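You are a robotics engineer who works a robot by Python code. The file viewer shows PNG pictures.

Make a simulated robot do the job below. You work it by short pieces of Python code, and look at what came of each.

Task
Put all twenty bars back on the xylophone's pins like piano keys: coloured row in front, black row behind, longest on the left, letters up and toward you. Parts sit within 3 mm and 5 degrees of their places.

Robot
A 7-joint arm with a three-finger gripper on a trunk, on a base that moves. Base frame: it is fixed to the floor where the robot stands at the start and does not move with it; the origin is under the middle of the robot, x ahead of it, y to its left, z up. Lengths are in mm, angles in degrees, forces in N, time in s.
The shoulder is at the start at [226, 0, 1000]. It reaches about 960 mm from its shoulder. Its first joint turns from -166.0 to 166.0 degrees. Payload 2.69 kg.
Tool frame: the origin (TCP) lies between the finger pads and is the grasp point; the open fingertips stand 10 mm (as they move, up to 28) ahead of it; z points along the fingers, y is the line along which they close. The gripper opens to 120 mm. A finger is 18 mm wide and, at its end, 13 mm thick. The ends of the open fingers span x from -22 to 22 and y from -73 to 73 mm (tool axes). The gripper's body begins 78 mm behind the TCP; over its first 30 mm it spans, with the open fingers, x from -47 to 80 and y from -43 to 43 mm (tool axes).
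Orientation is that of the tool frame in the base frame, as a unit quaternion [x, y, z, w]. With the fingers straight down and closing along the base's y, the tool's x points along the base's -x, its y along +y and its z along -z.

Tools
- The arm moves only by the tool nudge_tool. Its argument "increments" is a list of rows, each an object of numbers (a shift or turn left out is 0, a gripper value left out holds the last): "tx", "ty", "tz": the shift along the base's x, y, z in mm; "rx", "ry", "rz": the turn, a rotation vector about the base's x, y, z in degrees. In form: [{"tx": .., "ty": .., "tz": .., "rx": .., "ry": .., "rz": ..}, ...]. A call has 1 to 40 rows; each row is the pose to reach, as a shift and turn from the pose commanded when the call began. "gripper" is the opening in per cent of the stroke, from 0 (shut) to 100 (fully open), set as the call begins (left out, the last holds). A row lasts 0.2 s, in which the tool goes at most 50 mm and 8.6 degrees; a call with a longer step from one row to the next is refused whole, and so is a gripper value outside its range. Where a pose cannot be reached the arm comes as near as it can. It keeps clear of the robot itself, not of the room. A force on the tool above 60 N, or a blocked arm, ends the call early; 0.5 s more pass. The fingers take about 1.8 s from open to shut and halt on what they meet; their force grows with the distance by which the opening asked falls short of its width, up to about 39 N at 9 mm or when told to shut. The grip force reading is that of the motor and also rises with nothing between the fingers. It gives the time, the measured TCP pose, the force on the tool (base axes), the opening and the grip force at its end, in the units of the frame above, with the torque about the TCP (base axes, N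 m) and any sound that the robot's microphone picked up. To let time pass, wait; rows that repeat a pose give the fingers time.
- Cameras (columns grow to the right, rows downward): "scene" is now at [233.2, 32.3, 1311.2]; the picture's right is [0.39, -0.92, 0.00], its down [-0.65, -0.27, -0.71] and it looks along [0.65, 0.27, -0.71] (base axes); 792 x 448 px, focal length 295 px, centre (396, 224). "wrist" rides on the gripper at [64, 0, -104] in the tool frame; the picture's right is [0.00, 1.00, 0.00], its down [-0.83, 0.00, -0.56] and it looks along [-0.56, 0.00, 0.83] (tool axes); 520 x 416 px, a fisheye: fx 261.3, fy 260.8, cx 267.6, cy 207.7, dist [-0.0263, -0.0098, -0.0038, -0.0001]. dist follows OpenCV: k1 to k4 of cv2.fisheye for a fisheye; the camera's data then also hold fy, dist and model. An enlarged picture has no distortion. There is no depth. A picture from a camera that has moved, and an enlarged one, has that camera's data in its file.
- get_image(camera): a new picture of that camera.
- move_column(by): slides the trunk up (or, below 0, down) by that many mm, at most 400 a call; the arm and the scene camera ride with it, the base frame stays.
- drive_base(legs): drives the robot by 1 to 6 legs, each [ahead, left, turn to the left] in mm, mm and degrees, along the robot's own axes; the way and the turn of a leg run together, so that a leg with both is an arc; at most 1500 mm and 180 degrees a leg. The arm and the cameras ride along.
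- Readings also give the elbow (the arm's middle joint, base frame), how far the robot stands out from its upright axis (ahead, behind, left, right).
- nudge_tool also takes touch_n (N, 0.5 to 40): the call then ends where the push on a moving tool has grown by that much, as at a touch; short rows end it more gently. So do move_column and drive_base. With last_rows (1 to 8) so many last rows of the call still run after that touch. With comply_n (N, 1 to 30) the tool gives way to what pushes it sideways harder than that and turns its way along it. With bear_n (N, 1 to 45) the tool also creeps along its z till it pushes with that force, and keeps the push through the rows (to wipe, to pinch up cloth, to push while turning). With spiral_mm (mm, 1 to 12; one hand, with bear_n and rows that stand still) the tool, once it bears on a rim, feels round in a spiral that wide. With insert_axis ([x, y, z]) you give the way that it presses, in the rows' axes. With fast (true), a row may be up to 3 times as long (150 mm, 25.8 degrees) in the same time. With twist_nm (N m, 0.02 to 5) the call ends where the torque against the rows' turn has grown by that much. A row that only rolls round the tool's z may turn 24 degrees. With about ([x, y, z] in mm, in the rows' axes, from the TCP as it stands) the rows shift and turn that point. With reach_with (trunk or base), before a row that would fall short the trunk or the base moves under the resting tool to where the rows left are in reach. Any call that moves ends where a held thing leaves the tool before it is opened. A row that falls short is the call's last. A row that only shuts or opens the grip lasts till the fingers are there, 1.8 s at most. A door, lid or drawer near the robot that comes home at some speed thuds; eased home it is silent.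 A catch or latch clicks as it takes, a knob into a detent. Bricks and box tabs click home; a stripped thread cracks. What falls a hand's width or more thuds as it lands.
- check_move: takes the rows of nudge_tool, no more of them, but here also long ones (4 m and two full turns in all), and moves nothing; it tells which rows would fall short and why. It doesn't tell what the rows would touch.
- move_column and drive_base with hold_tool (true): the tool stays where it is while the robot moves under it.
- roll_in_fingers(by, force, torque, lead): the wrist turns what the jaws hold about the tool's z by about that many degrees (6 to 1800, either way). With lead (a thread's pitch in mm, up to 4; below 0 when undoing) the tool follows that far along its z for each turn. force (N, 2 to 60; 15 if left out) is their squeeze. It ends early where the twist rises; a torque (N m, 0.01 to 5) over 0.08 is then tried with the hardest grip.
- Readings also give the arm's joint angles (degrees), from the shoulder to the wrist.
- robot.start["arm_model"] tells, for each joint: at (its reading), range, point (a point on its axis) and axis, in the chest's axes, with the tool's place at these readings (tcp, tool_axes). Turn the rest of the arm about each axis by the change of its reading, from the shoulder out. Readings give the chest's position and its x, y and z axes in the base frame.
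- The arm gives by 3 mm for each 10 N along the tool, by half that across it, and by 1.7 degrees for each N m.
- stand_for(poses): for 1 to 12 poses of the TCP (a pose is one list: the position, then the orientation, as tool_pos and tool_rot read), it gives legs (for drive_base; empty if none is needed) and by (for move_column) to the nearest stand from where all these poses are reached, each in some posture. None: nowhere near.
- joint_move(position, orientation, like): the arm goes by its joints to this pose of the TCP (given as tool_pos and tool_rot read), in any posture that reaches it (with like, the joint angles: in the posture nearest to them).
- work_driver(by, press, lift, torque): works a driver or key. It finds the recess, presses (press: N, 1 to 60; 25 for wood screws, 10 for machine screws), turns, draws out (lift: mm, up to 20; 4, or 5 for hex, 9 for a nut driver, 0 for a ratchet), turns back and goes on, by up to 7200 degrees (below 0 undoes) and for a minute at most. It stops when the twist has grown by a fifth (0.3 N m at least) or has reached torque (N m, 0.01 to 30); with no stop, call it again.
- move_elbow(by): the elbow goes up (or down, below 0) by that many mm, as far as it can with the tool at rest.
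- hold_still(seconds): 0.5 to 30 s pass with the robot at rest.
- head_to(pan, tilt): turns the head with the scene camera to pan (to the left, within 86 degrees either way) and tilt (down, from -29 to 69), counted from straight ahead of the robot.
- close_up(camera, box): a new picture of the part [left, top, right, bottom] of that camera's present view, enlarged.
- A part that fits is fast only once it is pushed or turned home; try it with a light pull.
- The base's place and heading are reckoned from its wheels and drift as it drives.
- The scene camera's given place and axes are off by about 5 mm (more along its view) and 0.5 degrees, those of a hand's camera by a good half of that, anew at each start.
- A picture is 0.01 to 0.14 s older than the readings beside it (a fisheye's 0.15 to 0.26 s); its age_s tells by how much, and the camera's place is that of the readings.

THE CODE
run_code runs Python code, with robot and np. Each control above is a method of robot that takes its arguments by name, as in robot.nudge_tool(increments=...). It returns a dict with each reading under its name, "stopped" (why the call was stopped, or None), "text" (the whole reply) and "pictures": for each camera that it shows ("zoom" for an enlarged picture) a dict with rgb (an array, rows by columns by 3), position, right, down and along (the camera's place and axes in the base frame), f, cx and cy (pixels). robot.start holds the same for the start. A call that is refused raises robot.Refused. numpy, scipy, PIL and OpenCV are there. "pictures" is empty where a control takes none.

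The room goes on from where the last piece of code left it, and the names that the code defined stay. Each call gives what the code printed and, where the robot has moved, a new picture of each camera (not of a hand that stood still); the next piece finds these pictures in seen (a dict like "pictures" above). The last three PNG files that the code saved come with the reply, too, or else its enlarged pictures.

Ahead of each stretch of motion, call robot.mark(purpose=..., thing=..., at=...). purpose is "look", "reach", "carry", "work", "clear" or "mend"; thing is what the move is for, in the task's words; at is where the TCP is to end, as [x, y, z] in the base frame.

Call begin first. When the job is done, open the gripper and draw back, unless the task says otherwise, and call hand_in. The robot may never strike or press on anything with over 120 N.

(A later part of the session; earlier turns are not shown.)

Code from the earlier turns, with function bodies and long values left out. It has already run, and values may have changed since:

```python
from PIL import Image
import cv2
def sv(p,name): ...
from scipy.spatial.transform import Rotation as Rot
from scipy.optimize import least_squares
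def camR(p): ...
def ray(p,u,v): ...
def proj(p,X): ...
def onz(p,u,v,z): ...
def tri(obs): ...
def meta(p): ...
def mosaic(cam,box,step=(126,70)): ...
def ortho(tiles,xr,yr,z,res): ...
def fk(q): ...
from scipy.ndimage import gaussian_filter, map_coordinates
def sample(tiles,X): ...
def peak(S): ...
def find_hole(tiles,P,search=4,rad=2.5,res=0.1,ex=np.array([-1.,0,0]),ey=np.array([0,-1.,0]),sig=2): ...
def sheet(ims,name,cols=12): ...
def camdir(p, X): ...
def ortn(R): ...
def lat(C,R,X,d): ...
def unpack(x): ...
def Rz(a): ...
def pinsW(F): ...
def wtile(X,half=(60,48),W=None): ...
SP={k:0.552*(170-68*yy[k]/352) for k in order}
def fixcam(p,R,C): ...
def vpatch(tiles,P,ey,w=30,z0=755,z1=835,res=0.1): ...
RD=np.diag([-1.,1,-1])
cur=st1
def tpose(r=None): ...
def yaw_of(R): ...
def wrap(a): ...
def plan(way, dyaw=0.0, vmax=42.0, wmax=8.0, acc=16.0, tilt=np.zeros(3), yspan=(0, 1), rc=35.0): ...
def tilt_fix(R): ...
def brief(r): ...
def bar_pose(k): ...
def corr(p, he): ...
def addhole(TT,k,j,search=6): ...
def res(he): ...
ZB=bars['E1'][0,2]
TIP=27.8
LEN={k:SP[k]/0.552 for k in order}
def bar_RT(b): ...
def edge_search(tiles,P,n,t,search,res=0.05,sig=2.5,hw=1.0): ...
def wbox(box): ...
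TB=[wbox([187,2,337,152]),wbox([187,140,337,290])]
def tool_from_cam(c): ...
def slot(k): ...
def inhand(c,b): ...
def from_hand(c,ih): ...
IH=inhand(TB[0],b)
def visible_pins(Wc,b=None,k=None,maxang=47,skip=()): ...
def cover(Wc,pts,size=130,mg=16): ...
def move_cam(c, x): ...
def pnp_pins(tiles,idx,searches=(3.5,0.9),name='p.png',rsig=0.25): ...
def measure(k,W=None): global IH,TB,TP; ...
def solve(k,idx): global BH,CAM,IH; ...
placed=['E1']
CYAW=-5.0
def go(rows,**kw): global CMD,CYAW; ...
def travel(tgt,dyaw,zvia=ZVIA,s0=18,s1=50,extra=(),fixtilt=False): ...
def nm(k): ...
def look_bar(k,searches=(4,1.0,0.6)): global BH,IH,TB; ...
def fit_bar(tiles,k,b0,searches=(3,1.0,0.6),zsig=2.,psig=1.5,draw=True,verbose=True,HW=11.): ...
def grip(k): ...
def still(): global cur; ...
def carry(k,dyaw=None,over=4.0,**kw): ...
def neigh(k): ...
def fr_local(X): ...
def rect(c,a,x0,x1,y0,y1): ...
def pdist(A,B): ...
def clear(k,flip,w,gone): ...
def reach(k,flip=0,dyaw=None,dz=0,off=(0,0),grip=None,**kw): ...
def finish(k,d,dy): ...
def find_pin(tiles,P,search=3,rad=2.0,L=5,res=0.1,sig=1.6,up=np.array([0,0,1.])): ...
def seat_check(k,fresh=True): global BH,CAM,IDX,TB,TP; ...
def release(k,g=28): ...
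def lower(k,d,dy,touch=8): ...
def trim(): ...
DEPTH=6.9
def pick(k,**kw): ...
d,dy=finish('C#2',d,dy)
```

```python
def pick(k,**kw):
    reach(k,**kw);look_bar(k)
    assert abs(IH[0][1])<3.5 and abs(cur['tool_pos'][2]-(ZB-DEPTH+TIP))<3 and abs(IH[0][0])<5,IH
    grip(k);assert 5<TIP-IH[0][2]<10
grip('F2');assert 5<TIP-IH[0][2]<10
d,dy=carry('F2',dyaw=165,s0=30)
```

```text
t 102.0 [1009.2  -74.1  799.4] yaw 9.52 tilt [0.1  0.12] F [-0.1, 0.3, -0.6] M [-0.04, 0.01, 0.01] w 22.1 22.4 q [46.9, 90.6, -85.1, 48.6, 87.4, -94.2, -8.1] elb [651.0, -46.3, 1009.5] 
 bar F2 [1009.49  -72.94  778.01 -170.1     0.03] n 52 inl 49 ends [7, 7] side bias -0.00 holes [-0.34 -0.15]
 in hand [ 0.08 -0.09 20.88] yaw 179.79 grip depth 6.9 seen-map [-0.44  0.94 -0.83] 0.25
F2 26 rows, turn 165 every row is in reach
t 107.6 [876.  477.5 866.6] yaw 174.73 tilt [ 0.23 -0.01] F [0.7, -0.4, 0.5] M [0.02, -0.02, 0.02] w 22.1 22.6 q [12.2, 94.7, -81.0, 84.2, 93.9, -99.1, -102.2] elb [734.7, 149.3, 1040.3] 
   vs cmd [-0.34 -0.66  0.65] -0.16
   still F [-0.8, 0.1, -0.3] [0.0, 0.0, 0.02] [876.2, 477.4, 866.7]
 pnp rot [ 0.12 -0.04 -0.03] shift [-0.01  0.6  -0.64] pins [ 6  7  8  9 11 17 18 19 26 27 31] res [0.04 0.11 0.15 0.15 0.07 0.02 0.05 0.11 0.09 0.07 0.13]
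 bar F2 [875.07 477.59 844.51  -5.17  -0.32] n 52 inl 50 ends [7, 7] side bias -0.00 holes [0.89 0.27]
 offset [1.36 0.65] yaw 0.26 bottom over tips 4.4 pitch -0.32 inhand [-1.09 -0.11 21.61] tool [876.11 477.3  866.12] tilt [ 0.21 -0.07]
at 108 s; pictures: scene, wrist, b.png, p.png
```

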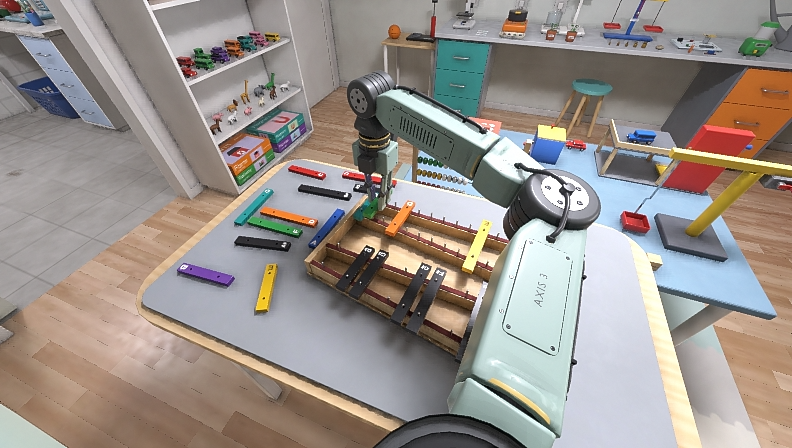

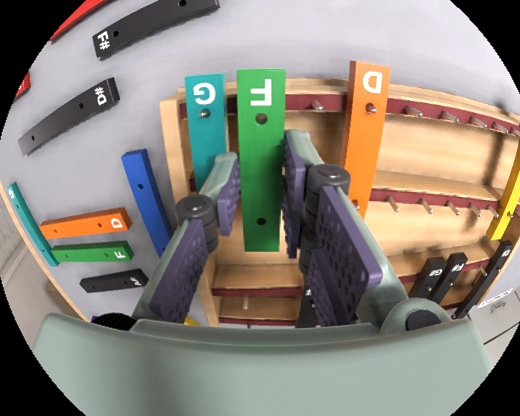

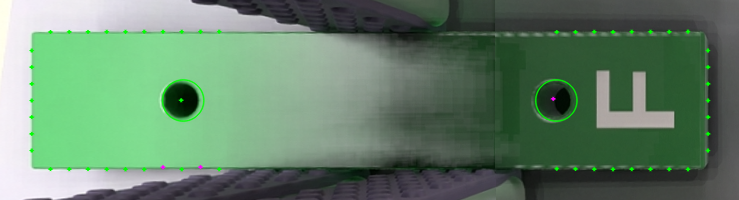

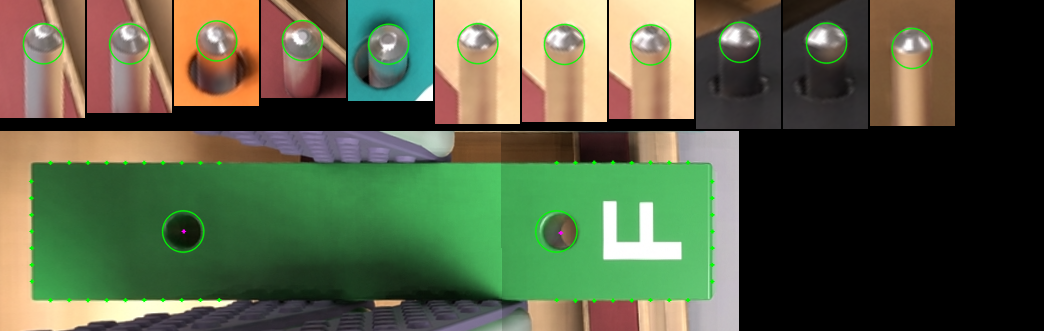

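```python
x_=np.r_[Rot.from_matrix(camR(CAM).T@camR(TB[0])).as_rotvec(),CAM['position']-TB[0]['position']]
tz=move_cam(wbox([222,55,302,135]),x_);R,T=bar_RT(BH);rr=0.04;gx=np.arange(22,60,rr);gy=np.arange(13,-13,-rr)
vis=sample([tz],T+gy[:,None,None]*R[:,1]+gx[None,:,None]*R[:,0])[0].astype(np.uint8)
for x in (SP['F2']/2-3,SP['F2']/2,SP['F2']/2+3,LEN['F2']/2): cv2.line(vis,(int((x-22)/rr),180),(int((x-22)/rr),235),(255,0,255),1)
Image.fromarray(vis).save('z.png');print((CAM['position']-T)@R,LEN['F2']/2)
```

```text
[ 62.11  -2.62 120.72] 54.09090909090909
at 108 s; pictures: z.png
```

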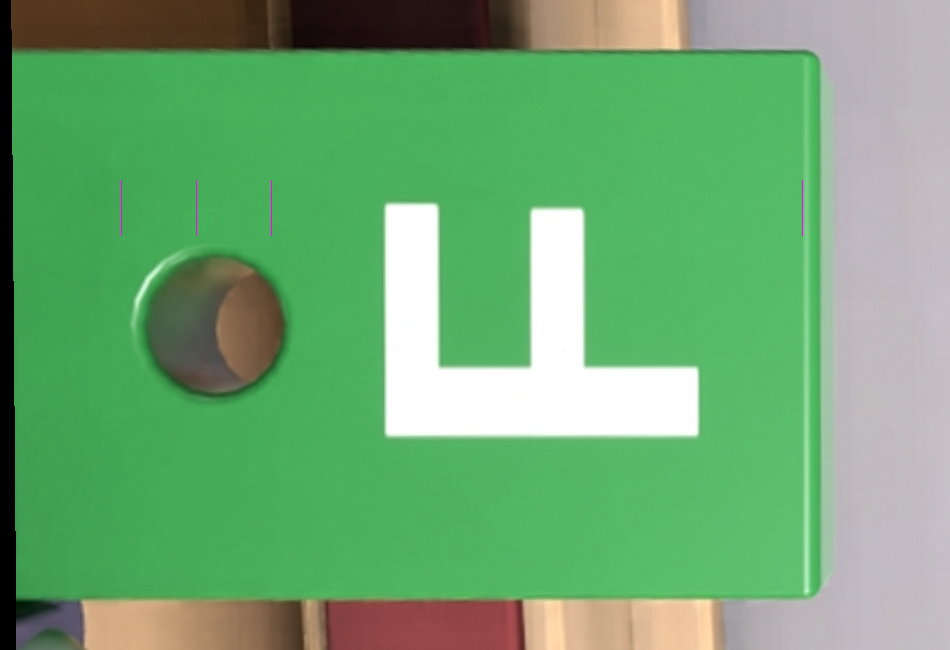

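```python
def find_rim(tiles,P,ex,ey,search=1.3,rad=2.85,res=0.08,sig=1.5):
    n=int((search+rad+1)/res);g=np.arange(-n,n+1)*res
    im,cov=sample(tiles,np.asarray(P,float)+g[:,None,None]*ex+g[None,:,None]*ey);J=np.sqrt(im+5)
    gy=gaussian_filter(J,(sig,sig,0),order=(1,0,0));gx=gaussian_filter(J,(sig,sig,0),order=(0,1,0))
    m=int(search/res);S=np.zeros((2*m+1,2*m+1))
    for a in np.arange(60)*2*np.pi/60:
        G=np.sqrt(np.clip(np.linalg.norm(gy*np.sin(a)+gx*np.cos(a),axis=-1)-0.7*np.linalg.norm(gy*np.cos(a)-gx*np.sin(a),axis=-1),0,0.3))
        S+=cv2.warpAffine(G.astype(np.float32),np.float32([[1,0,n-m+rad/res*np.cos(a)],[0,1,n-m+rad/res*np.sin(a)]]),(2*m+1,2*m+1),flags=cv2.INTER_LINEAR|cv2.WARP_INVERSE_MAP)
    i,j,s=peak(gaussian_filter(S/60,1.5));return np.asarray(P,float)+(i-m)*res*ex+(j-m)*res*ey
def fit_bar(tiles,k,b0,searches=(3,1.0,0.6),zsig=2.,psig=1.5,draw=True,verbose=True,HW=11.):
    C=tiles[0]['position'];b=np.array(b0,float);L=LEN[k]/2
    for it,sr in enumerate(searches):
        R,T=bar_RT(b);cx=((C-T)@R)[0];sg=np.sign(cx);E=[];short=abs(cx)>L
        for x in np.arange(-L+3,L-2,3.):
            if -24<x*sg<27: continue
            for s in(-1,1):
                o=edge_search(tiles,T+R@[x,s*HW,0],R[:,1]*s,R[:,0],sr)
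                if o and o[1]>0.03:E.append((1,s*HW,o[0],0.08))
        for s in(-1,1):
            for y in np.linspace(-8,8,7):
                o=edge_search(tiles,T+R@[s*L,y,0],R[:,0]*s,R[:,1],sr*1.3+(0.6 if s==sg and short else 0))
                if o and o[1]>0.03:E.append((0,s*L,o[0],0.08))
        if it>0:
            for q in(1,-1):
                h=find_rim(tiles,T+R@[q*SP[k]/2,0,0],R[:,0],R[:,1]);E.append((0,q*SP[k]/2,h,0.08))
        ax=np.array([e[0] for e in E]);val=np.array([e[1] for e in E]);D=np.array([e[2] for e in E])-C
        amb=(ax==0)&(np.abs(val-sg*L)<1e-6)&short;wt=np.ones(len(E));wt[amb]=0.35 if it!=1 else 0.02
        rep=np.where(np.abs(val-sg*SP[k]/2)<1e-6)[0].tolist()*(5 if short else 0)
        def err(b):
            R,T=bar_RT(b);c=(C-T)@R;d=D@R;X=c-d*(c[2]/d[:,2])[:,None];X2=c-d*((c[2]+11.7)/d[:,2])[:,None]
            e=X[np.arange(len(E)),ax]-val;e2=X2[:,0]-val
            return np.where(amb&(np.abs(e2)<np.abs(e)),e2,e)
        def rs(b):
            e=err(b);return np.r_[e*wt/0.08,e[rep]/0.1,(b[2]-b0[2])/zsig,(b[4]-b0[4])/psig]
        s=least_squares(rs,b,loss='soft_l1');s=least_squares(rs,s.x,loss='cauchy');b=s.x
    e=err(b);R,T=bar_RT(b)
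    if verbose: print(' bar',k,b,'n',len(e),'inl',(np.abs(e)<.2).sum(),'ends',[int(((np.abs(e)<.2)&(ax==0)&(np.abs(val-q*L)<1e-6)).sum()) for q in(1,-1)],'side bias %.2f'%np.median((e*np.sign(val))[ax==1]),'holes',e[-2:])
    rr=0.125;gx=np.arange(-L-4,L+4,rr);gy=np.arange(14,-14,-rr)
    vis=sample(tiles,T+gy[:,None,None]*R[:,1]+gx[None,:,None]*R[:,0])[0].astype(np.uint8)
    f=lambda x,y:(int((x-gx[0])/rr*16),int((gy[0]-y)/rr*16))
    for q in(1,-1): cv2.circle(vis,f(q*SP[k]/2,0),int(3.7/rr*16),(0,255,255),1,cv2.LINE_AA,4)
    for (a_,v_,X,_),ee in zip(E,e):
        l=(X-T)@R;cv2.circle(vis,f(l[0],l[1]),24,(0,255,0) if abs(ee)<.2 else (255,0,255),-1,cv2.LINE_AA,4)
    return b,vis
d,dy=solve('F2',[6,7,8,9,11,17,18,19,26,27,31])
```

```text
pnp rot [ 0.12 -0.04 -0.03] shift [-0.01  0.6  -0.64] pins [ 6  7  8  9 11 17 18 19 26 27 31] res [0.04 0.11 0.15 0.15 0.07 0.02 0.05 0.11 0.09 0.07 0.13]
 bar F2 [875.72 477.53 844.74  -5.16   0.15] n 52 inl 52 ends [7, 7] side bias -0.04 holes [ 0.01 -0.17]
 offset [0.71 0.72] yaw 0.25 bottom over tips 4.7 pitch 0.15 inhand [-0.44 -0.1  21.38] tool [876.11 477.3  866.12] tilt [ 0.21 -0.07]
at 108 s; pictures: p.png
```

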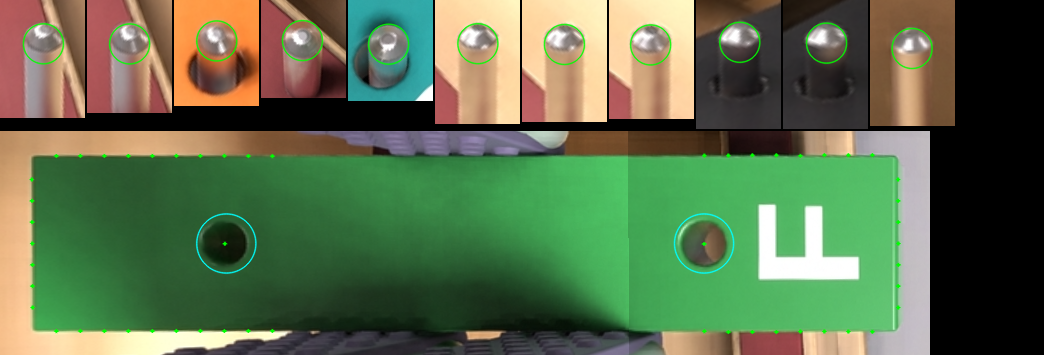

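```python
d,dy=finish('F2',d,dy)
if 'F2' in placed: pick('B1');d,dy=carry('B1',s0=25)
```

```text
t 109.7 [876.8 477.4 852. ] yaw 174.96 tilt [-0.01 -0.11] F [-0.5, 0.2, -0.2] M [0.0, 0.05, 0.02] w 22.1 23.0 q [12.2, 93.6, -81.8, 84.5, 92.7, -98.5, -102.4] elb [735.3, 148.4, 1034.0] 
   vs cmd [-0.15 -1.28 -0.63] -0.13
t 110.5 [876.9 477.3 852.1] yaw 174.96 tilt [-0.01 -0.11] F [0.3, -0.5, 0.6] M [-0.01, -0.01, -0.02] w 33.2 0.0 q [12.2, 93.6, -81.8, 84.5, 92.7, -98.5, -102.5] elb [735.3, 148.4, 1034.0] 
 pnp rot [-0.01 -0.09 -0.08] shift [-0.51  0.37 -1.11] pins [ 7  8  9 11 17 18 19 26] res [0.06 0.02 0.05 0.05 0.02 0.05 0.11 0.09]
 bar F2 [876.72 478.78 819.94  -4.89   0.15] n 52 inl 51 ends [7, 7] side bias -0.03 holes [ 0.04 -0.16]
SEATED F2 top 819.94 [-0.3  -0.54] tips z 824.9
B1 17 rows, turn -79 every row is in reach
t 114.3 [577.8 766.8 800.6] yaw 96.49 tilt [-0.16 -0.01] F [-0.5, 0.0, 0.0] M [0.02, 0.02, -0.01] w 33.2 0.1 q [-32.8, 94.6, -91.4, 76.2, 94.9, -89.8, 12.4] elb [657.5, 414.5, 1035.8] 
   vs cmd [-0.78  0.02  0.86] 0.18
 bar B1 [579.99 767.6  776.47  96.38  -0.09] n 68 inl 67 ends [7, 6] side bias -0.00 holes [ 0.11 -0.05]
 in hand [-1.08 -0.97 23.82] yaw 0.13 grip depth 4.0 seen-map [ 1.41  0.81 -2.37] 0.08
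t 115.4 [577.8 766.6 800.5] yaw 96.49 tilt [-0.16 -0.01] F [0.5, -0.4, 0.6] M [0.02, 0.01, 0.01] w 21.9 22.4 q [-32.8, 94.6, -91.4, 76.3, 94.8, -89.8, 12.4] elb [665.1, 415.1, 1033.0] 
 bar B1 [579.15 767.32 779.14  96.71  -0.13] n 68 inl 66 ends [7, 5] side bias -0.00 holes [ 0.13 -0.02]
 in hand [-1.03 -0.1  21.09] yaw -0.19 grip depth 6.7 seen-map [0.57 0.53 0.3 ] 0.40
B1 19 rows, turn -101 every row is in reach
t 119.7 [863.7 350.7 867.9] yaw -5.04 tilt [-0.02 -0.34] F [-0.3, -0.5, -0.4] M [-0.01, -0.01, 0.02] w 21.9 22.8 q [32.3, 102.2, -86.2, 99.3, 102.5, -91.5, 72.5] elb [692.7, 34.1, 1084.9] 
   vs cmd [-0.76 -0.2   1.73] 0.06
   still F [-0.1, -0.2, -0.2] [-0.02, 0.01, 0.02] [863.8, 350.7, 867.6]
 pnp rot [-0.12  0.04  0.01] shift [-0.4  -0.   -1.38] pins [ 1  2  3  9 10 11 15 16 17 19 20 21 22] res [0.01 0.05 0.08 0.05 0.06 0.04 0.07 0.01 0.1  0.08 0.04 0.02 0.06]
 bar B1 [865.93 350.95 845.42  -4.88  -0.3 ] n 68 inl 67 ends [7, 7] side bias 0.01 holes [0.19 0.09]
 offset [-0.45 -0.24] yaw -0.02 bottom over tips 5.3 pitch -0.30 inhand [-1.08 -0.11 21.08] tool [864.81 351.13 866.5 ] tilt [ 0.08 -0.16]
at 120 s; pictures: scene, wrist, b.png, p.png
```

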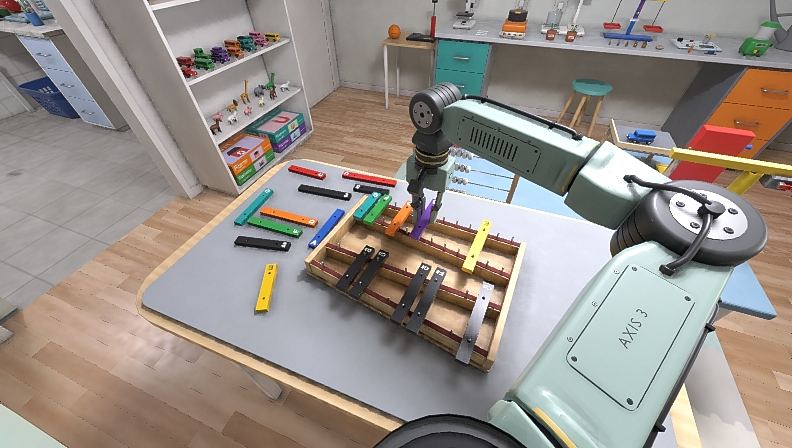

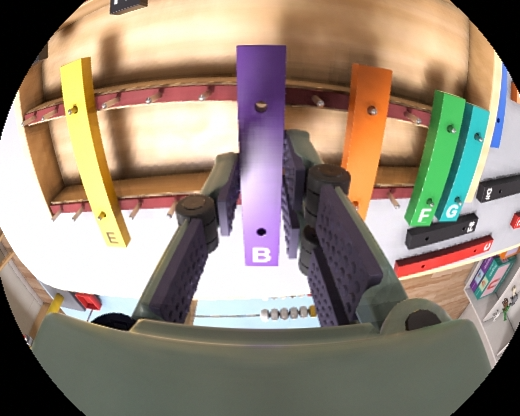

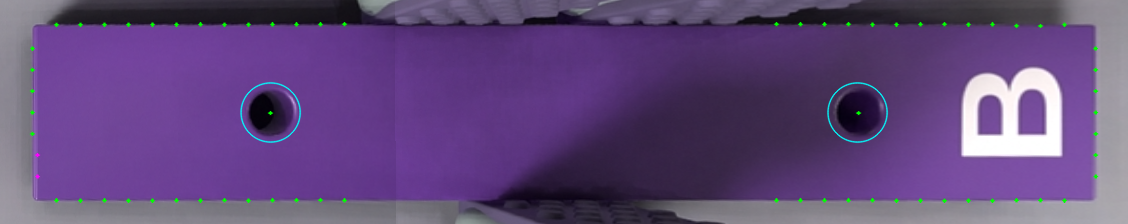

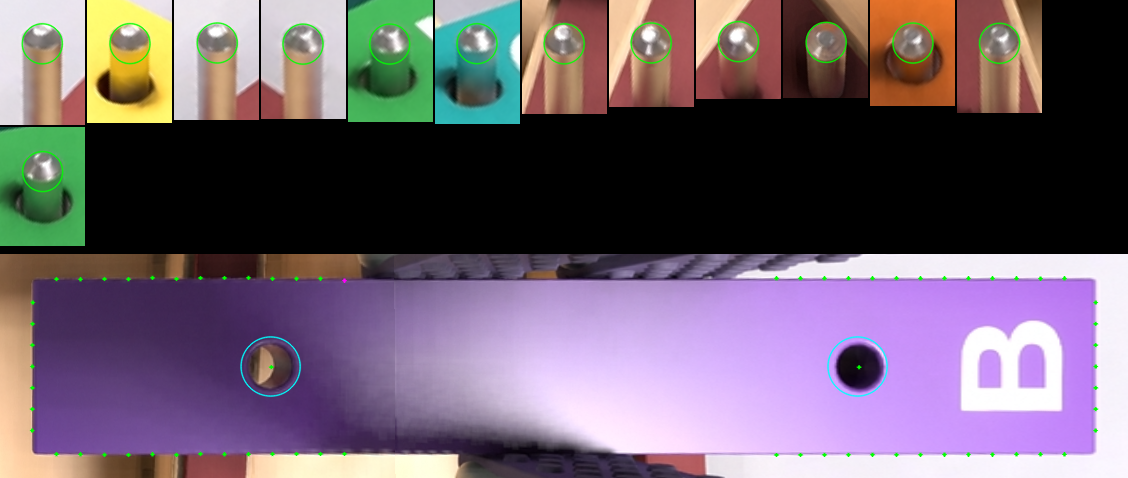

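```python
d,dy=finish('B1',d,dy)
if 'B1' in placed: pick('E2');d,dy=carry('E2',s0=40)
```

```text
t 122.2 [864.9 351.1 844. ] yaw -4.93 tilt [-0.01 -0.34] F [-1.2, 0.2, -1.1] M [-0.04, 0.03, 0.01] w 21.9 22.6 q [32.4, 101.2, -88.4, 100.0, 101.2, -89.5, 72.5] elb [697.0, 31.2, 1074.8] 
   vs cmd [1.12 0.5  1.14] 0.18
t 123.2 [865. 351. 844.] yaw -4.93 tilt [-0.01 -0.34] F [-0.8, -0.9, 0.3] M [-0.01, 0.01, -0.02] w 33.5 0.1 q [32.4, 101.2, -88.4, 100.0, 101.2, -89.5, 72.5] elb [697.0, 31.2, 1074.8] 
 pnp rot [-0.12 -0.04 -0.12] shift [ 0.67  1.01 -0.15] pins [ 1  2  3  9 10 11 15 16 17 19 20 21] res [0.02 0.06 0.08 0.04 0.06 0.06 0.05 0.03 0.16 0.14 0.06 0.05]
 bar B1 [866.19 350.7  820.2   -4.79  -0.24] n 68 inl 66 ends [7, 7] side bias 0.01 holes [ 0.23 -0.06]
SEATED B1 top 820.20 [-0.72  0.02] tips z 815.3
E2 15 rows, turn 34 every row is in reach
t 126.6 [604.5 618.4 800. ] yaw 28.49 tilt [ 0.03 -0.11] F [0.7, 0.8, -0.8] M [-0.04, 0.03, 0.02] w 33.5 0.0 q [-8.7, 100.1, -93.5, 107.1, 98.6, -83.9, 86.6] elb [722.7, 275.3, 1068.9] 
   vs cmd [-0.25  1.11  0.26] -0.16
 bar E2 [605.97 618.53 777.26  28.61   0.03] n 56 inl 52 ends [7, 7] side bias -0.01 holes [0.23 0.01]
 in hand [-0.08 -0.43 23.38] yaw -0.25 grip depth 4.4 seen-map [ 1.23  1.24 -1.58] -0.05
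t 127.7 [604.2 618.3 799.8] yaw 28.49 tilt [ 0.03 -0.11] F [0.5, -0.3, 0.4] M [-0.04, -0.05, 0.01] w 22.1 22.9 q [-8.7, 100.1, -93.5, 107.2, 98.5, -83.8, 86.6] elb [722.7, 275.3, 1068.9] 
 bar E2 [605.65 618.84 779.41  28.53   0.16] n 56 inl 55 ends [7, 7] side bias -0.00 holes [0.28 0.01]
 in hand [-0.19 -0.12 21.05] yaw -0.17 grip depth 6.7 seen-map [0.91 1.56 0.57] -0.12
E2 14 rows, turn -34 every row is in reach
t 130.9 [873.2 446.2 866. ] yaw -5.04 tilt [ 0.11 -0.12] F [0.3, 0.3, -0.8] M [0.0, -0.02, -0.01] w 22.1 22.3 q [17.8, 102.8, -89.3, 88.6, 102.8, -90.9, 76.0] elb [718.9, 114.4, 1089.7] 
   vs cmd [-0.31 -0.3  -0.13] 0.04
   still F [-0.7, 0.3, 0.2] [0.0, 0.02, -0.02] [872.8, 446.5, 866.3]
 pnp rot [-0.05 -0.07 -0.05] shift [-1.1   0.15 -1.09] pins [ 4  5  6 18 19 20 22 23] res [0.02 0.01 0.06 0.05 0.03 0.54 0.05 0.04]
 bar E2 [873.38 445.54 845.22  -4.94   0.15] n 56 inl 56 ends [7, 7] side bias 0.01 holes [ 0.2 -0. ]
 offset [0.31 0.82] yaw 0.03 bottom over tips 5.1 pitch 0.15 inhand [-0.06 -0.08 20.68] tool [873.29 445.59 865.91] tilt [ 0.11 -0.1 ]
at 131 s; pictures: scene, wrist, b.png, p.png
```

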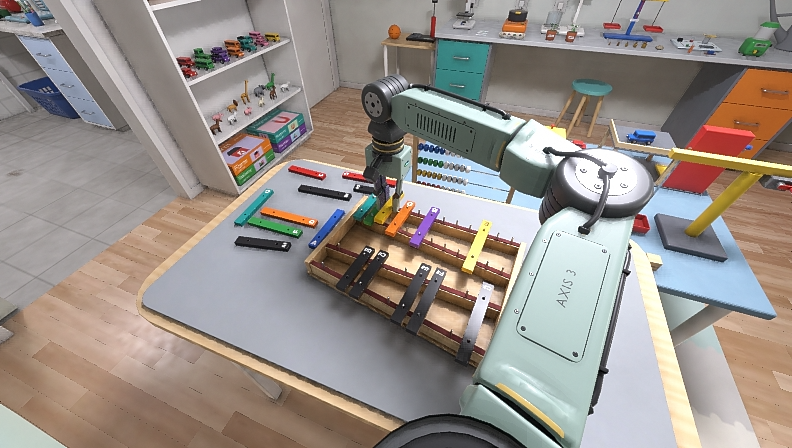

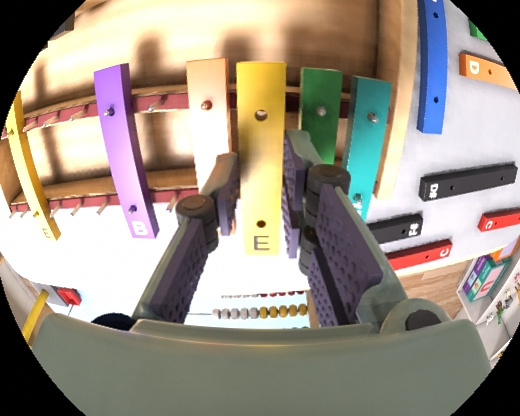

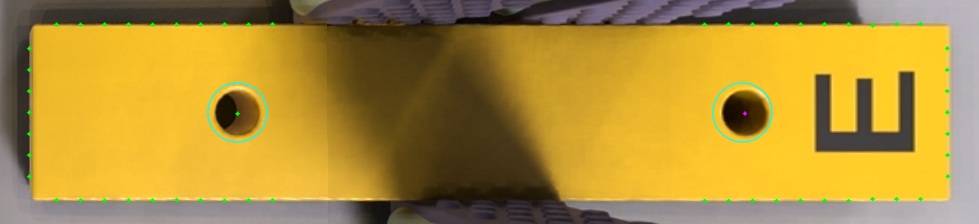

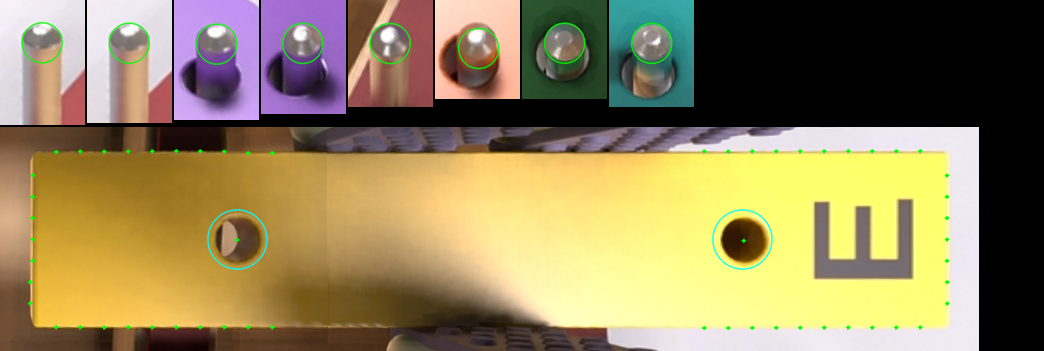

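```python
d,dy=finish('E2',d,dy)
if 'E2' in placed:
    print(clear('A1',1,31,placed));reach('A1',flip=1,zvia=910,s1=70);look_bar('A1')
```

```text
t 133.0 [873.8 446.4 851.8] yaw -5.04 tilt [ 0.11 -0.01] F [0.6, -0.2, -0.3] M [0.02, 0.0, 0.0] w 22.1 22.5 q [17.7, 101.6, -90.0, 89.0, 101.6, -90.1, 76.2] elb [723.7, 115.3, 1080.0] 
   vs cmd [ 0.07 -0.83 -0.98] -0.00
t 133.5 [873.7 446.4 851.7] yaw -5.04 tilt [ 0.11 -0.01] F [0.8, 0.8, -0.1] M [-0.02, 0.0, -0.01] w 33.2 0.0 q [17.7, 101.6, -90.0, 89.0, 101.6, -90.1, 76.2] elb [723.7, 115.3, 1080.0] 
 pnp rot [-0.16 -0.04 -0.14] shift [ 0.06  0.61 -1.73] pins [ 4  5  6  7 18 19 20 22 23] res [0.03 0.02 0.06 0.02 0.02 0.   0.04 0.01 0.03]
 bar E2 [873.79 446.67 820.35  -5.02  -0.09] n 56 inl 53 ends [7, 5] side bias 0.01 holes [-0.29  0.01]
SEATED E2 top 820.35 [-0.1 -0.3] tips z 823.7
[(5.7, 'D1'), (10.1, 'frame')]
A1 11 rows, turn 5 every row is in reach
t 136.1 [806.6 592.1 800.3] yaw -0.34 tilt [0.23 0.11] F [0.6, 1.0, -0.7] M [-0.01, 0.01, -0.02] w 33.2 0.1 q [-2.1, 98.6, -95.6, 82.7, 99.5, -85.5, 84.1] elb [734.9, 236.2, 1054.0] 
   vs cmd [1.94 0.92 0.56] -0.29
 bar A1 [805.9  591.02 776.59 180.07  -0.06] n 72 inl 71 ends [7, 7] side bias -0.01 holes [-0.11 -0.27]
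 in hand [-0.18 -1.99 22.43] yaw 179.62 grip depth 5.4 seen-map [ 1.25 -0.15 -2.25] 0.13
at 136 s; pictures: scene, wrist, p.png, b.png
```

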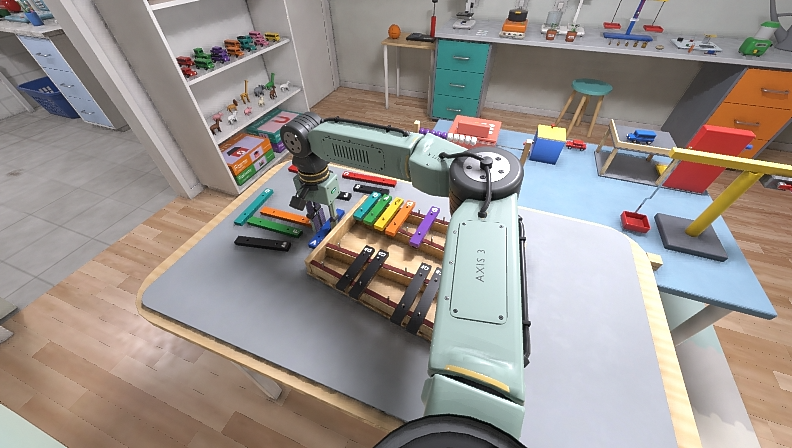

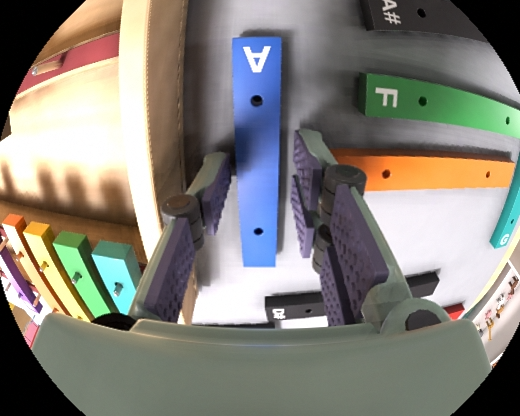

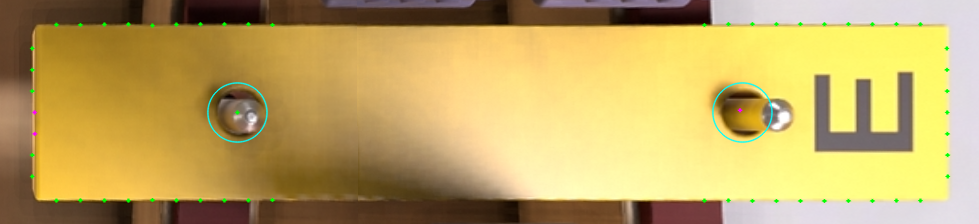

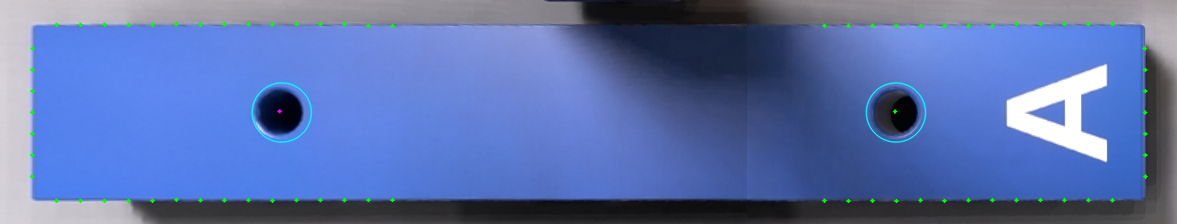

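```python
grip('A1');assert 5<TIP-IH[0][2]<10
d,dy=carry('A1',dyaw=175,s0=70,zvia=905)
```

```text
t 137.3 [806.5 592.1 800.5] yaw -0.34 tilt [0.23 0.11] F [0.3, 0.2, -0.1] M [-0.01, -0.01, 0.02] w 21.9 22.7 q [-2.0, 98.6, -95.6, 82.8, 99.5, -85.5, 84.2] elb [734.9, 236.2, 1054.0] 
 bar A1 [805.08 592.87 778.93 179.85  -0.15] n 72 inl 71 ends [7, 7] side bias -0.01 holes [-0.09 -0.24]
 in hand [ 0.52 -0.1  20.24] yaw 179.87 grip depth 7.6 seen-map [0.42 1.69 0.09] -0.10
A1 26 rows, turn 175 every row is in reach
t 143.0 [860.4 317.5 865.9] yaw 175.07 tilt [ 0.11 -0.12] F [0.1, 0.5, 0.1] M [0.01, -0.02, -0.01] w 21.9 22.8 q [36.3, 94.1, -79.4, 102.0, 96.2, -99.3, -108.6] elb [686.1, 5.3, 1039.1] 
   vs cmd [-1.8  -1.27  0.59] 0.11
   still F [-0.6, 0.0, -0.7] [0.01, 0.0, 0.01] [861.7, 317.1, 865.6]
 pnp rot [-0.02 -0.03 -0.09] shift [-1.11 -0.73 -0.52] pins [ 2  3  4  6  7  8 12 13 14 19 20 21 22 27 28 31] res [0.08 0.48 0.08 0.2  0.46 0.05 0.04 0.02 0.06 0.1  0.07 0.06 0.01 0.06 0.01 0.08]
 bar A1 [862.34 317.27 844.81  -4.97   0.  ] n 72 inl 70 ends [7, 5] side bias -0.05 holes [ 0.04 -0.16]
 offset [0.39 1.56] yaw 0.07 bottom over tips 4.7 pitch 0.00 inhand [ 0.52 -0.09 20.46] tool [861.71 317.19 865.26] tilt [ 0.1 -0.3]
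at 143 s; pictures: scene, wrist, b.png, p.png
```

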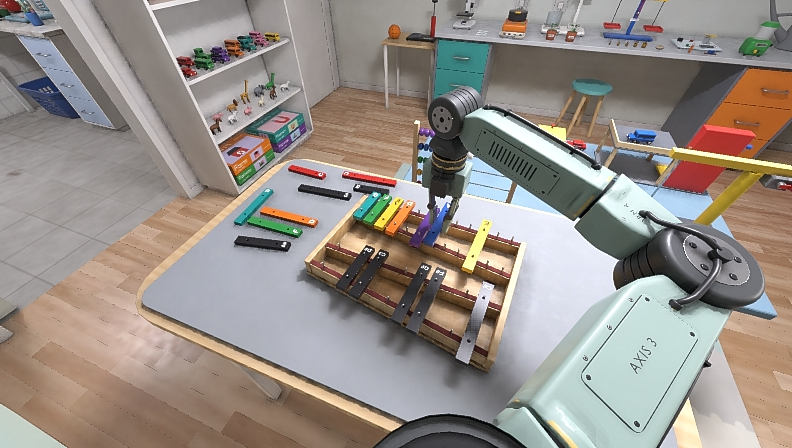

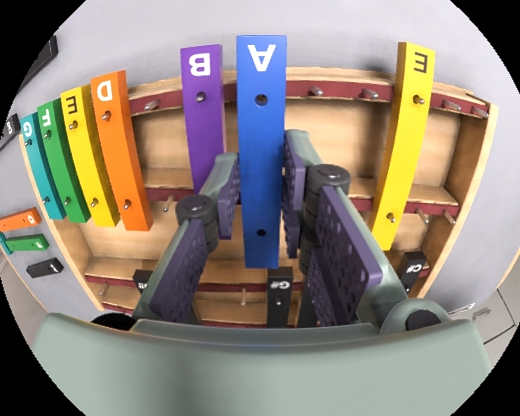

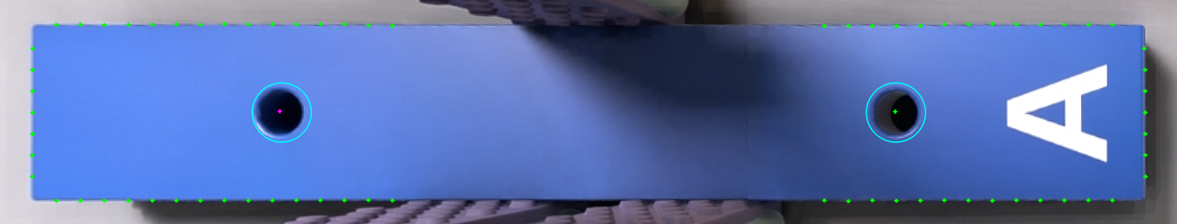

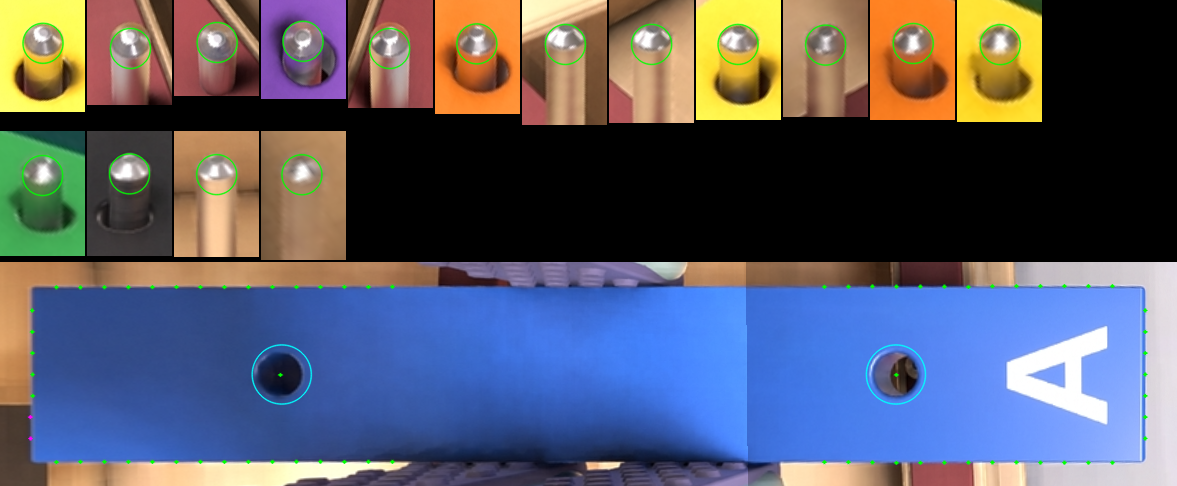

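```python
def finish(k,d,dy,shrink=0.4):
    d=np.array(d);d[:2]*=1-shrink/max(np.hypot(*d[:2]),1.0)
    st=lower(k,d,dy)
    if st: still();return measure(k)
    release(k);return d,dy
d,dy=finish('A1',d,dy)
if 'A1' in placed:
    print(clear('A#1',1,33,placed));pick('A#1',flip=1,s1=60);d,dy=carry('A#1',s0=50)
```

```text
t 145.0 [862.2 319.9 853. ] yaw 174.96 tilt [ 0.22 -0.12] F [-0.4, 0.9, -0.8] M [0.02, 0.01, -0.03] w 21.9 23.5 q [36.2, 93.0, -80.4, 102.3, 94.9, -98.5, -108.4] elb [692.1, 6.5, 1028.8] 
   vs cmd [0.24 0.34 0.18] -0.10
t 145.6 [862.2 319.9 852.8] yaw 174.96 tilt [ 0.22 -0.12] F [0.4, 0.6, 0.7] M [0.04, 0.0, 0.01] w 33.2 0.0 q [36.2, 93.0, -80.4, 102.3, 94.9, -98.5, -108.4] elb [692.1, 6.5, 1028.8] 
 pnp rot [ 0.08 -0.07 -0.02] shift [-0.98 -0.33 -0.01] pins [ 2  3  4  6  7  8 12 13 14 19 20 21 22 31] res [0.03 0.45 0.07 0.23 0.46 0.04 0.03 0.02 0.05 0.08 0.07 0.07 0.03 0.09]
 bar A1 [863.3  318.71 820.33  -4.97  -0.1 ] n 72 inl 71 ends [7, 7] side bias -0.03 holes [ 0.31 -0.15]
SEATED A1 top 820.33 [-0.56  0.12] tips z 823.9
[(15.2, 'F1'), (58.5, 'D1')]
A#1 16 rows, turn -72 every row is in reach
t 149.2 [699.9 710.8 799.3] yaw 103.24 tilt [-0.09  0.07] F [-0.5, 0.2, 0.9] M [-0.01, 0.0, -0.02] w 33.2 0.1 q [-20.6, 96.4, -93.8, 75.6, 97.2, -87.9, -7.6] elb [703.0, 345.4, 1045.9] 
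   vs cmd [ 0.33  1.42 -0.44] -0.09
 bar A#1 [700.9  710.03 774.87 -76.64   0.01] n 69 inl 67 ends [7, 7] side bias -0.00 holes [-0.06 -0.05]
 in hand [ 0.72  0.72 26.27] yaw 179.94 grip depth 1.5 seen-map [ 1.34  0.65 -3.97] 0.04
t 150.5 [700.5 709.7 799.3] yaw 103.24 tilt [-0. -0.] F [-0.6, 0.4, 0.4] M [-0.04, 0.02, 0.03] w 21.8 22.4 q [-20.5, 96.4, -93.8, 75.7, 97.2, -87.9, -7.6] elb [703.0, 345.4, 1045.9] 
 bar A#1 [701.73 710.28 778.99 -76.55  -0.15] n 70 inl 67 ends [7, 7] side bias 0.00 holes [-0.07  0.11]
 in hand [ 0.38 -0.06 20.99] yaw 179.89 grip depth 6.8 seen-map [2.16 0.91 0.15] 0.13
A#1 15 rows, turn 72 every row is in reach
t 154.0 [689.  349.8 866.8] yaw 175.19 tilt [-0.12 -0.11] F [-0.1, 0.4, 0.6] M [0.03, 0.03, -0.01] w 21.8 22.9 q [38.8, 95.7, -75.8, 131.1, 103.6, -96.9, -81.5] elb [678.3, -7.2, 1052.5] 
   vs cmd [ 0.63 -0.01  0.73] 0.21
   still F [-1.1, 0.8, -0.5] [-0.02, 0.0, 0.03] [688.9, 349.3, 866.8]
 pnp rot [ 0.02  0.18 -0.01] shift [-1.06 -0.58 -0.81] pins [26 27 29 30 32 33 38 39] res [0.05 0.9  0.02 0.02 0.03 0.04 0.02 0.01]
 bar A#1 [690.27 349.2  844.21  -4.84   0.27] n 70 inl 68 ends [7, 7] side bias -0.03 holes [ 0.24 -0.33]
 offset [-1.52  0.64] yaw -0.07 bottom over tips 4.1 pitch 0.27 inhand [ 0.43 -0.11 21.41] tool [689.85 349.17 865.62] tilt [-0.13  0.04]
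at 154 s; pictures: scene, wrist, b.png, p.png
```

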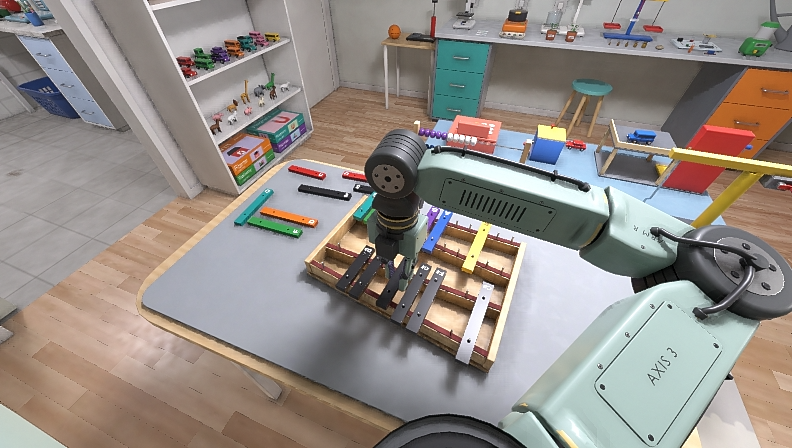

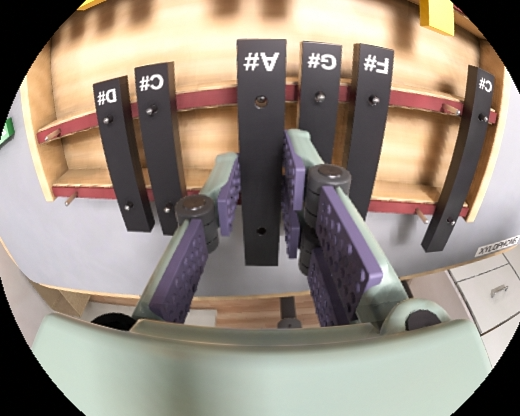

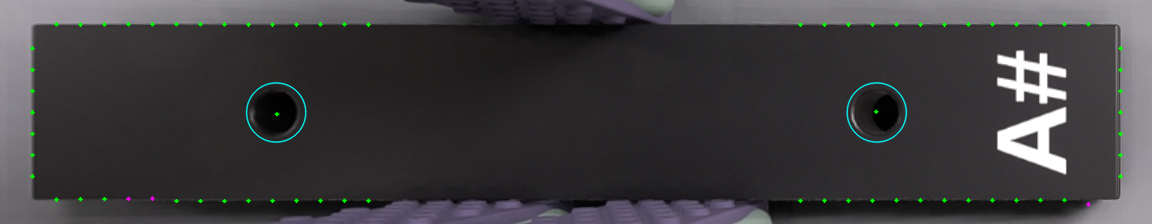

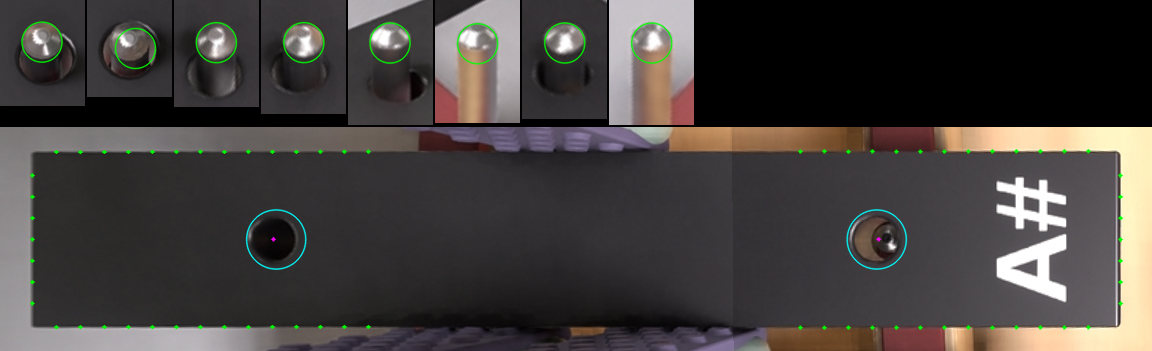

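```python
d,dy=finish('A#1',d,dy)
if 'A#1' in placed:
    print(clear('F1',1,30,placed));reach('F1',flip=1,dz=17,s1=45,grip=25.3);still();look_bar('F1')
```

```text
t 156.0 [686.8 350.2 851.9] yaw 175.07 tilt [-0.12 -0.11] F [-0.1, -0.2, -0.6] M [-0.01, 0.04, 0.02] w 21.8 22.2 q [39.0, 94.7, -77.5, 132.0, 101.8, -96.2, -81.1] elb [676.4, -4.7, 1041.5] 
   vs cmd [-0.6  -0.09 -1.37] 0.10
t 156.5 [686.7 350.2 851.8] yaw 175.07 tilt [-0.   -0.11] F [-0.2, 0.2, 0.4] M [0.0, 0.0, -0.01] w 33.3 0.1 q [39.0, 94.7, -77.5, 132.0, 101.8, -96.2, -81.1] elb [676.4, -4.7, 1041.5] 
 pnp rot [ 0.13  0.12 -0.03] shift [-0.94 -0.67 -1.2 ] pins [26 27 29 30 32 33 37 38 39] res [0.09 0.06 0.04 0.01 0.03 0.04 0.01 0.04 0.  ]
 bar A#1 [688.41 349.32 821.8   -5.13   0.28] n 70 inl 69 ends [7, 7] side bias -0.02 holes [-0.02 -0.81]
NOT SEATED A#1 top 821.80 [0.34 0.51] tips z 824.7
at 157 s; pictures: scene, wrist, p.png
```

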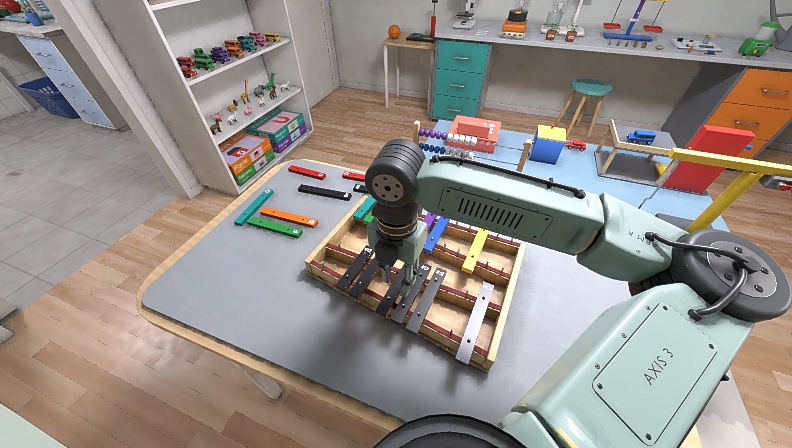

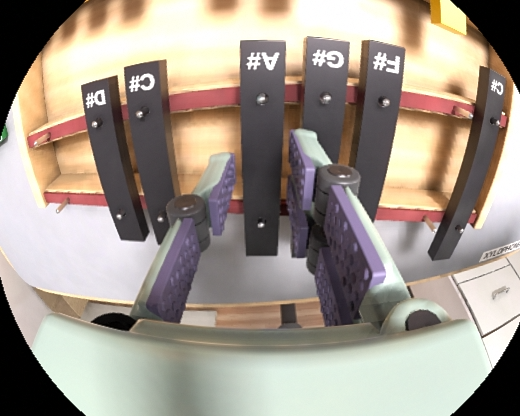

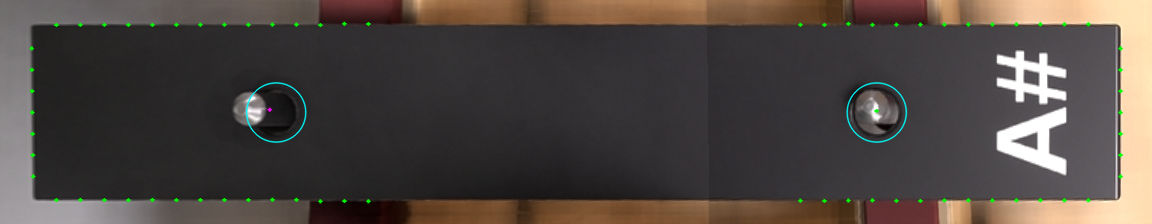

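```python
still();seat_check('A#1')
if 'A#1' in placed:
    print(clear('F1',1,30,placed));reach('F1',flip=1,dz=17,s1=45,grip=25.3);still();look_bar('F1')
```

```text
still F [0.6, -0.1, 0.6] [-0.01, -0.02, -0.01] [686.8, 350.2, 851.8]
 pnp rot [ 0.08  0.05 -0.  ] shift [-1.18 -0.42 -1.13] pins [26 27 29 30 32 33 37 38 39] res [0.06 0.67 0.25 0.08 0.02 0.03 0.03 0.03 0.06]
 bar A#1 [688.35 349.38 820.14  -4.76   0.13] n 70 inl 69 ends [7, 7] side bias -0.02 holes [-0.09 -0.34]
SEATED A#1 top 820.14 [0.4  0.45] tips z 824.8
[(4.2, 'D1'), (64.0, 'G1')]
F1 16 rows, turn -82 every row is in reach
t 160.8 [755.1 718.  815.6] yaw 93.49 tilt [-0.32 -0.01] F [-0.4, 0.3, -0.5] M [-0.07, 0.0, 0.0] w 30.5 0.0 q [-23.1, 98.5, -96.7, 63.1, 100.6, -88.2, -8.1] elb [693.1, 360.9, 1058.9] 
   vs cmd [-0.95 -1.1  -1.14] 0.12
   still F [-0.6, 0.1, -0.2] [0.02, 0.01, -0.02] [755.0, 718.0, 815.9]
 bar F1 [758.17 718.84 779.58 -86.55  -0.02] n 80 inl 79 ends [7, 6] side bias -0.00 holes [ 0.05 -0.05]
 in hand [-2.04 -0.06 37.  ] yaw -179.98 grip depth -9.2 seen-map [ 2.11 -0.26  0.74] 0.09
at 161 s; pictures: scene, wrist, p.png, b.png
```

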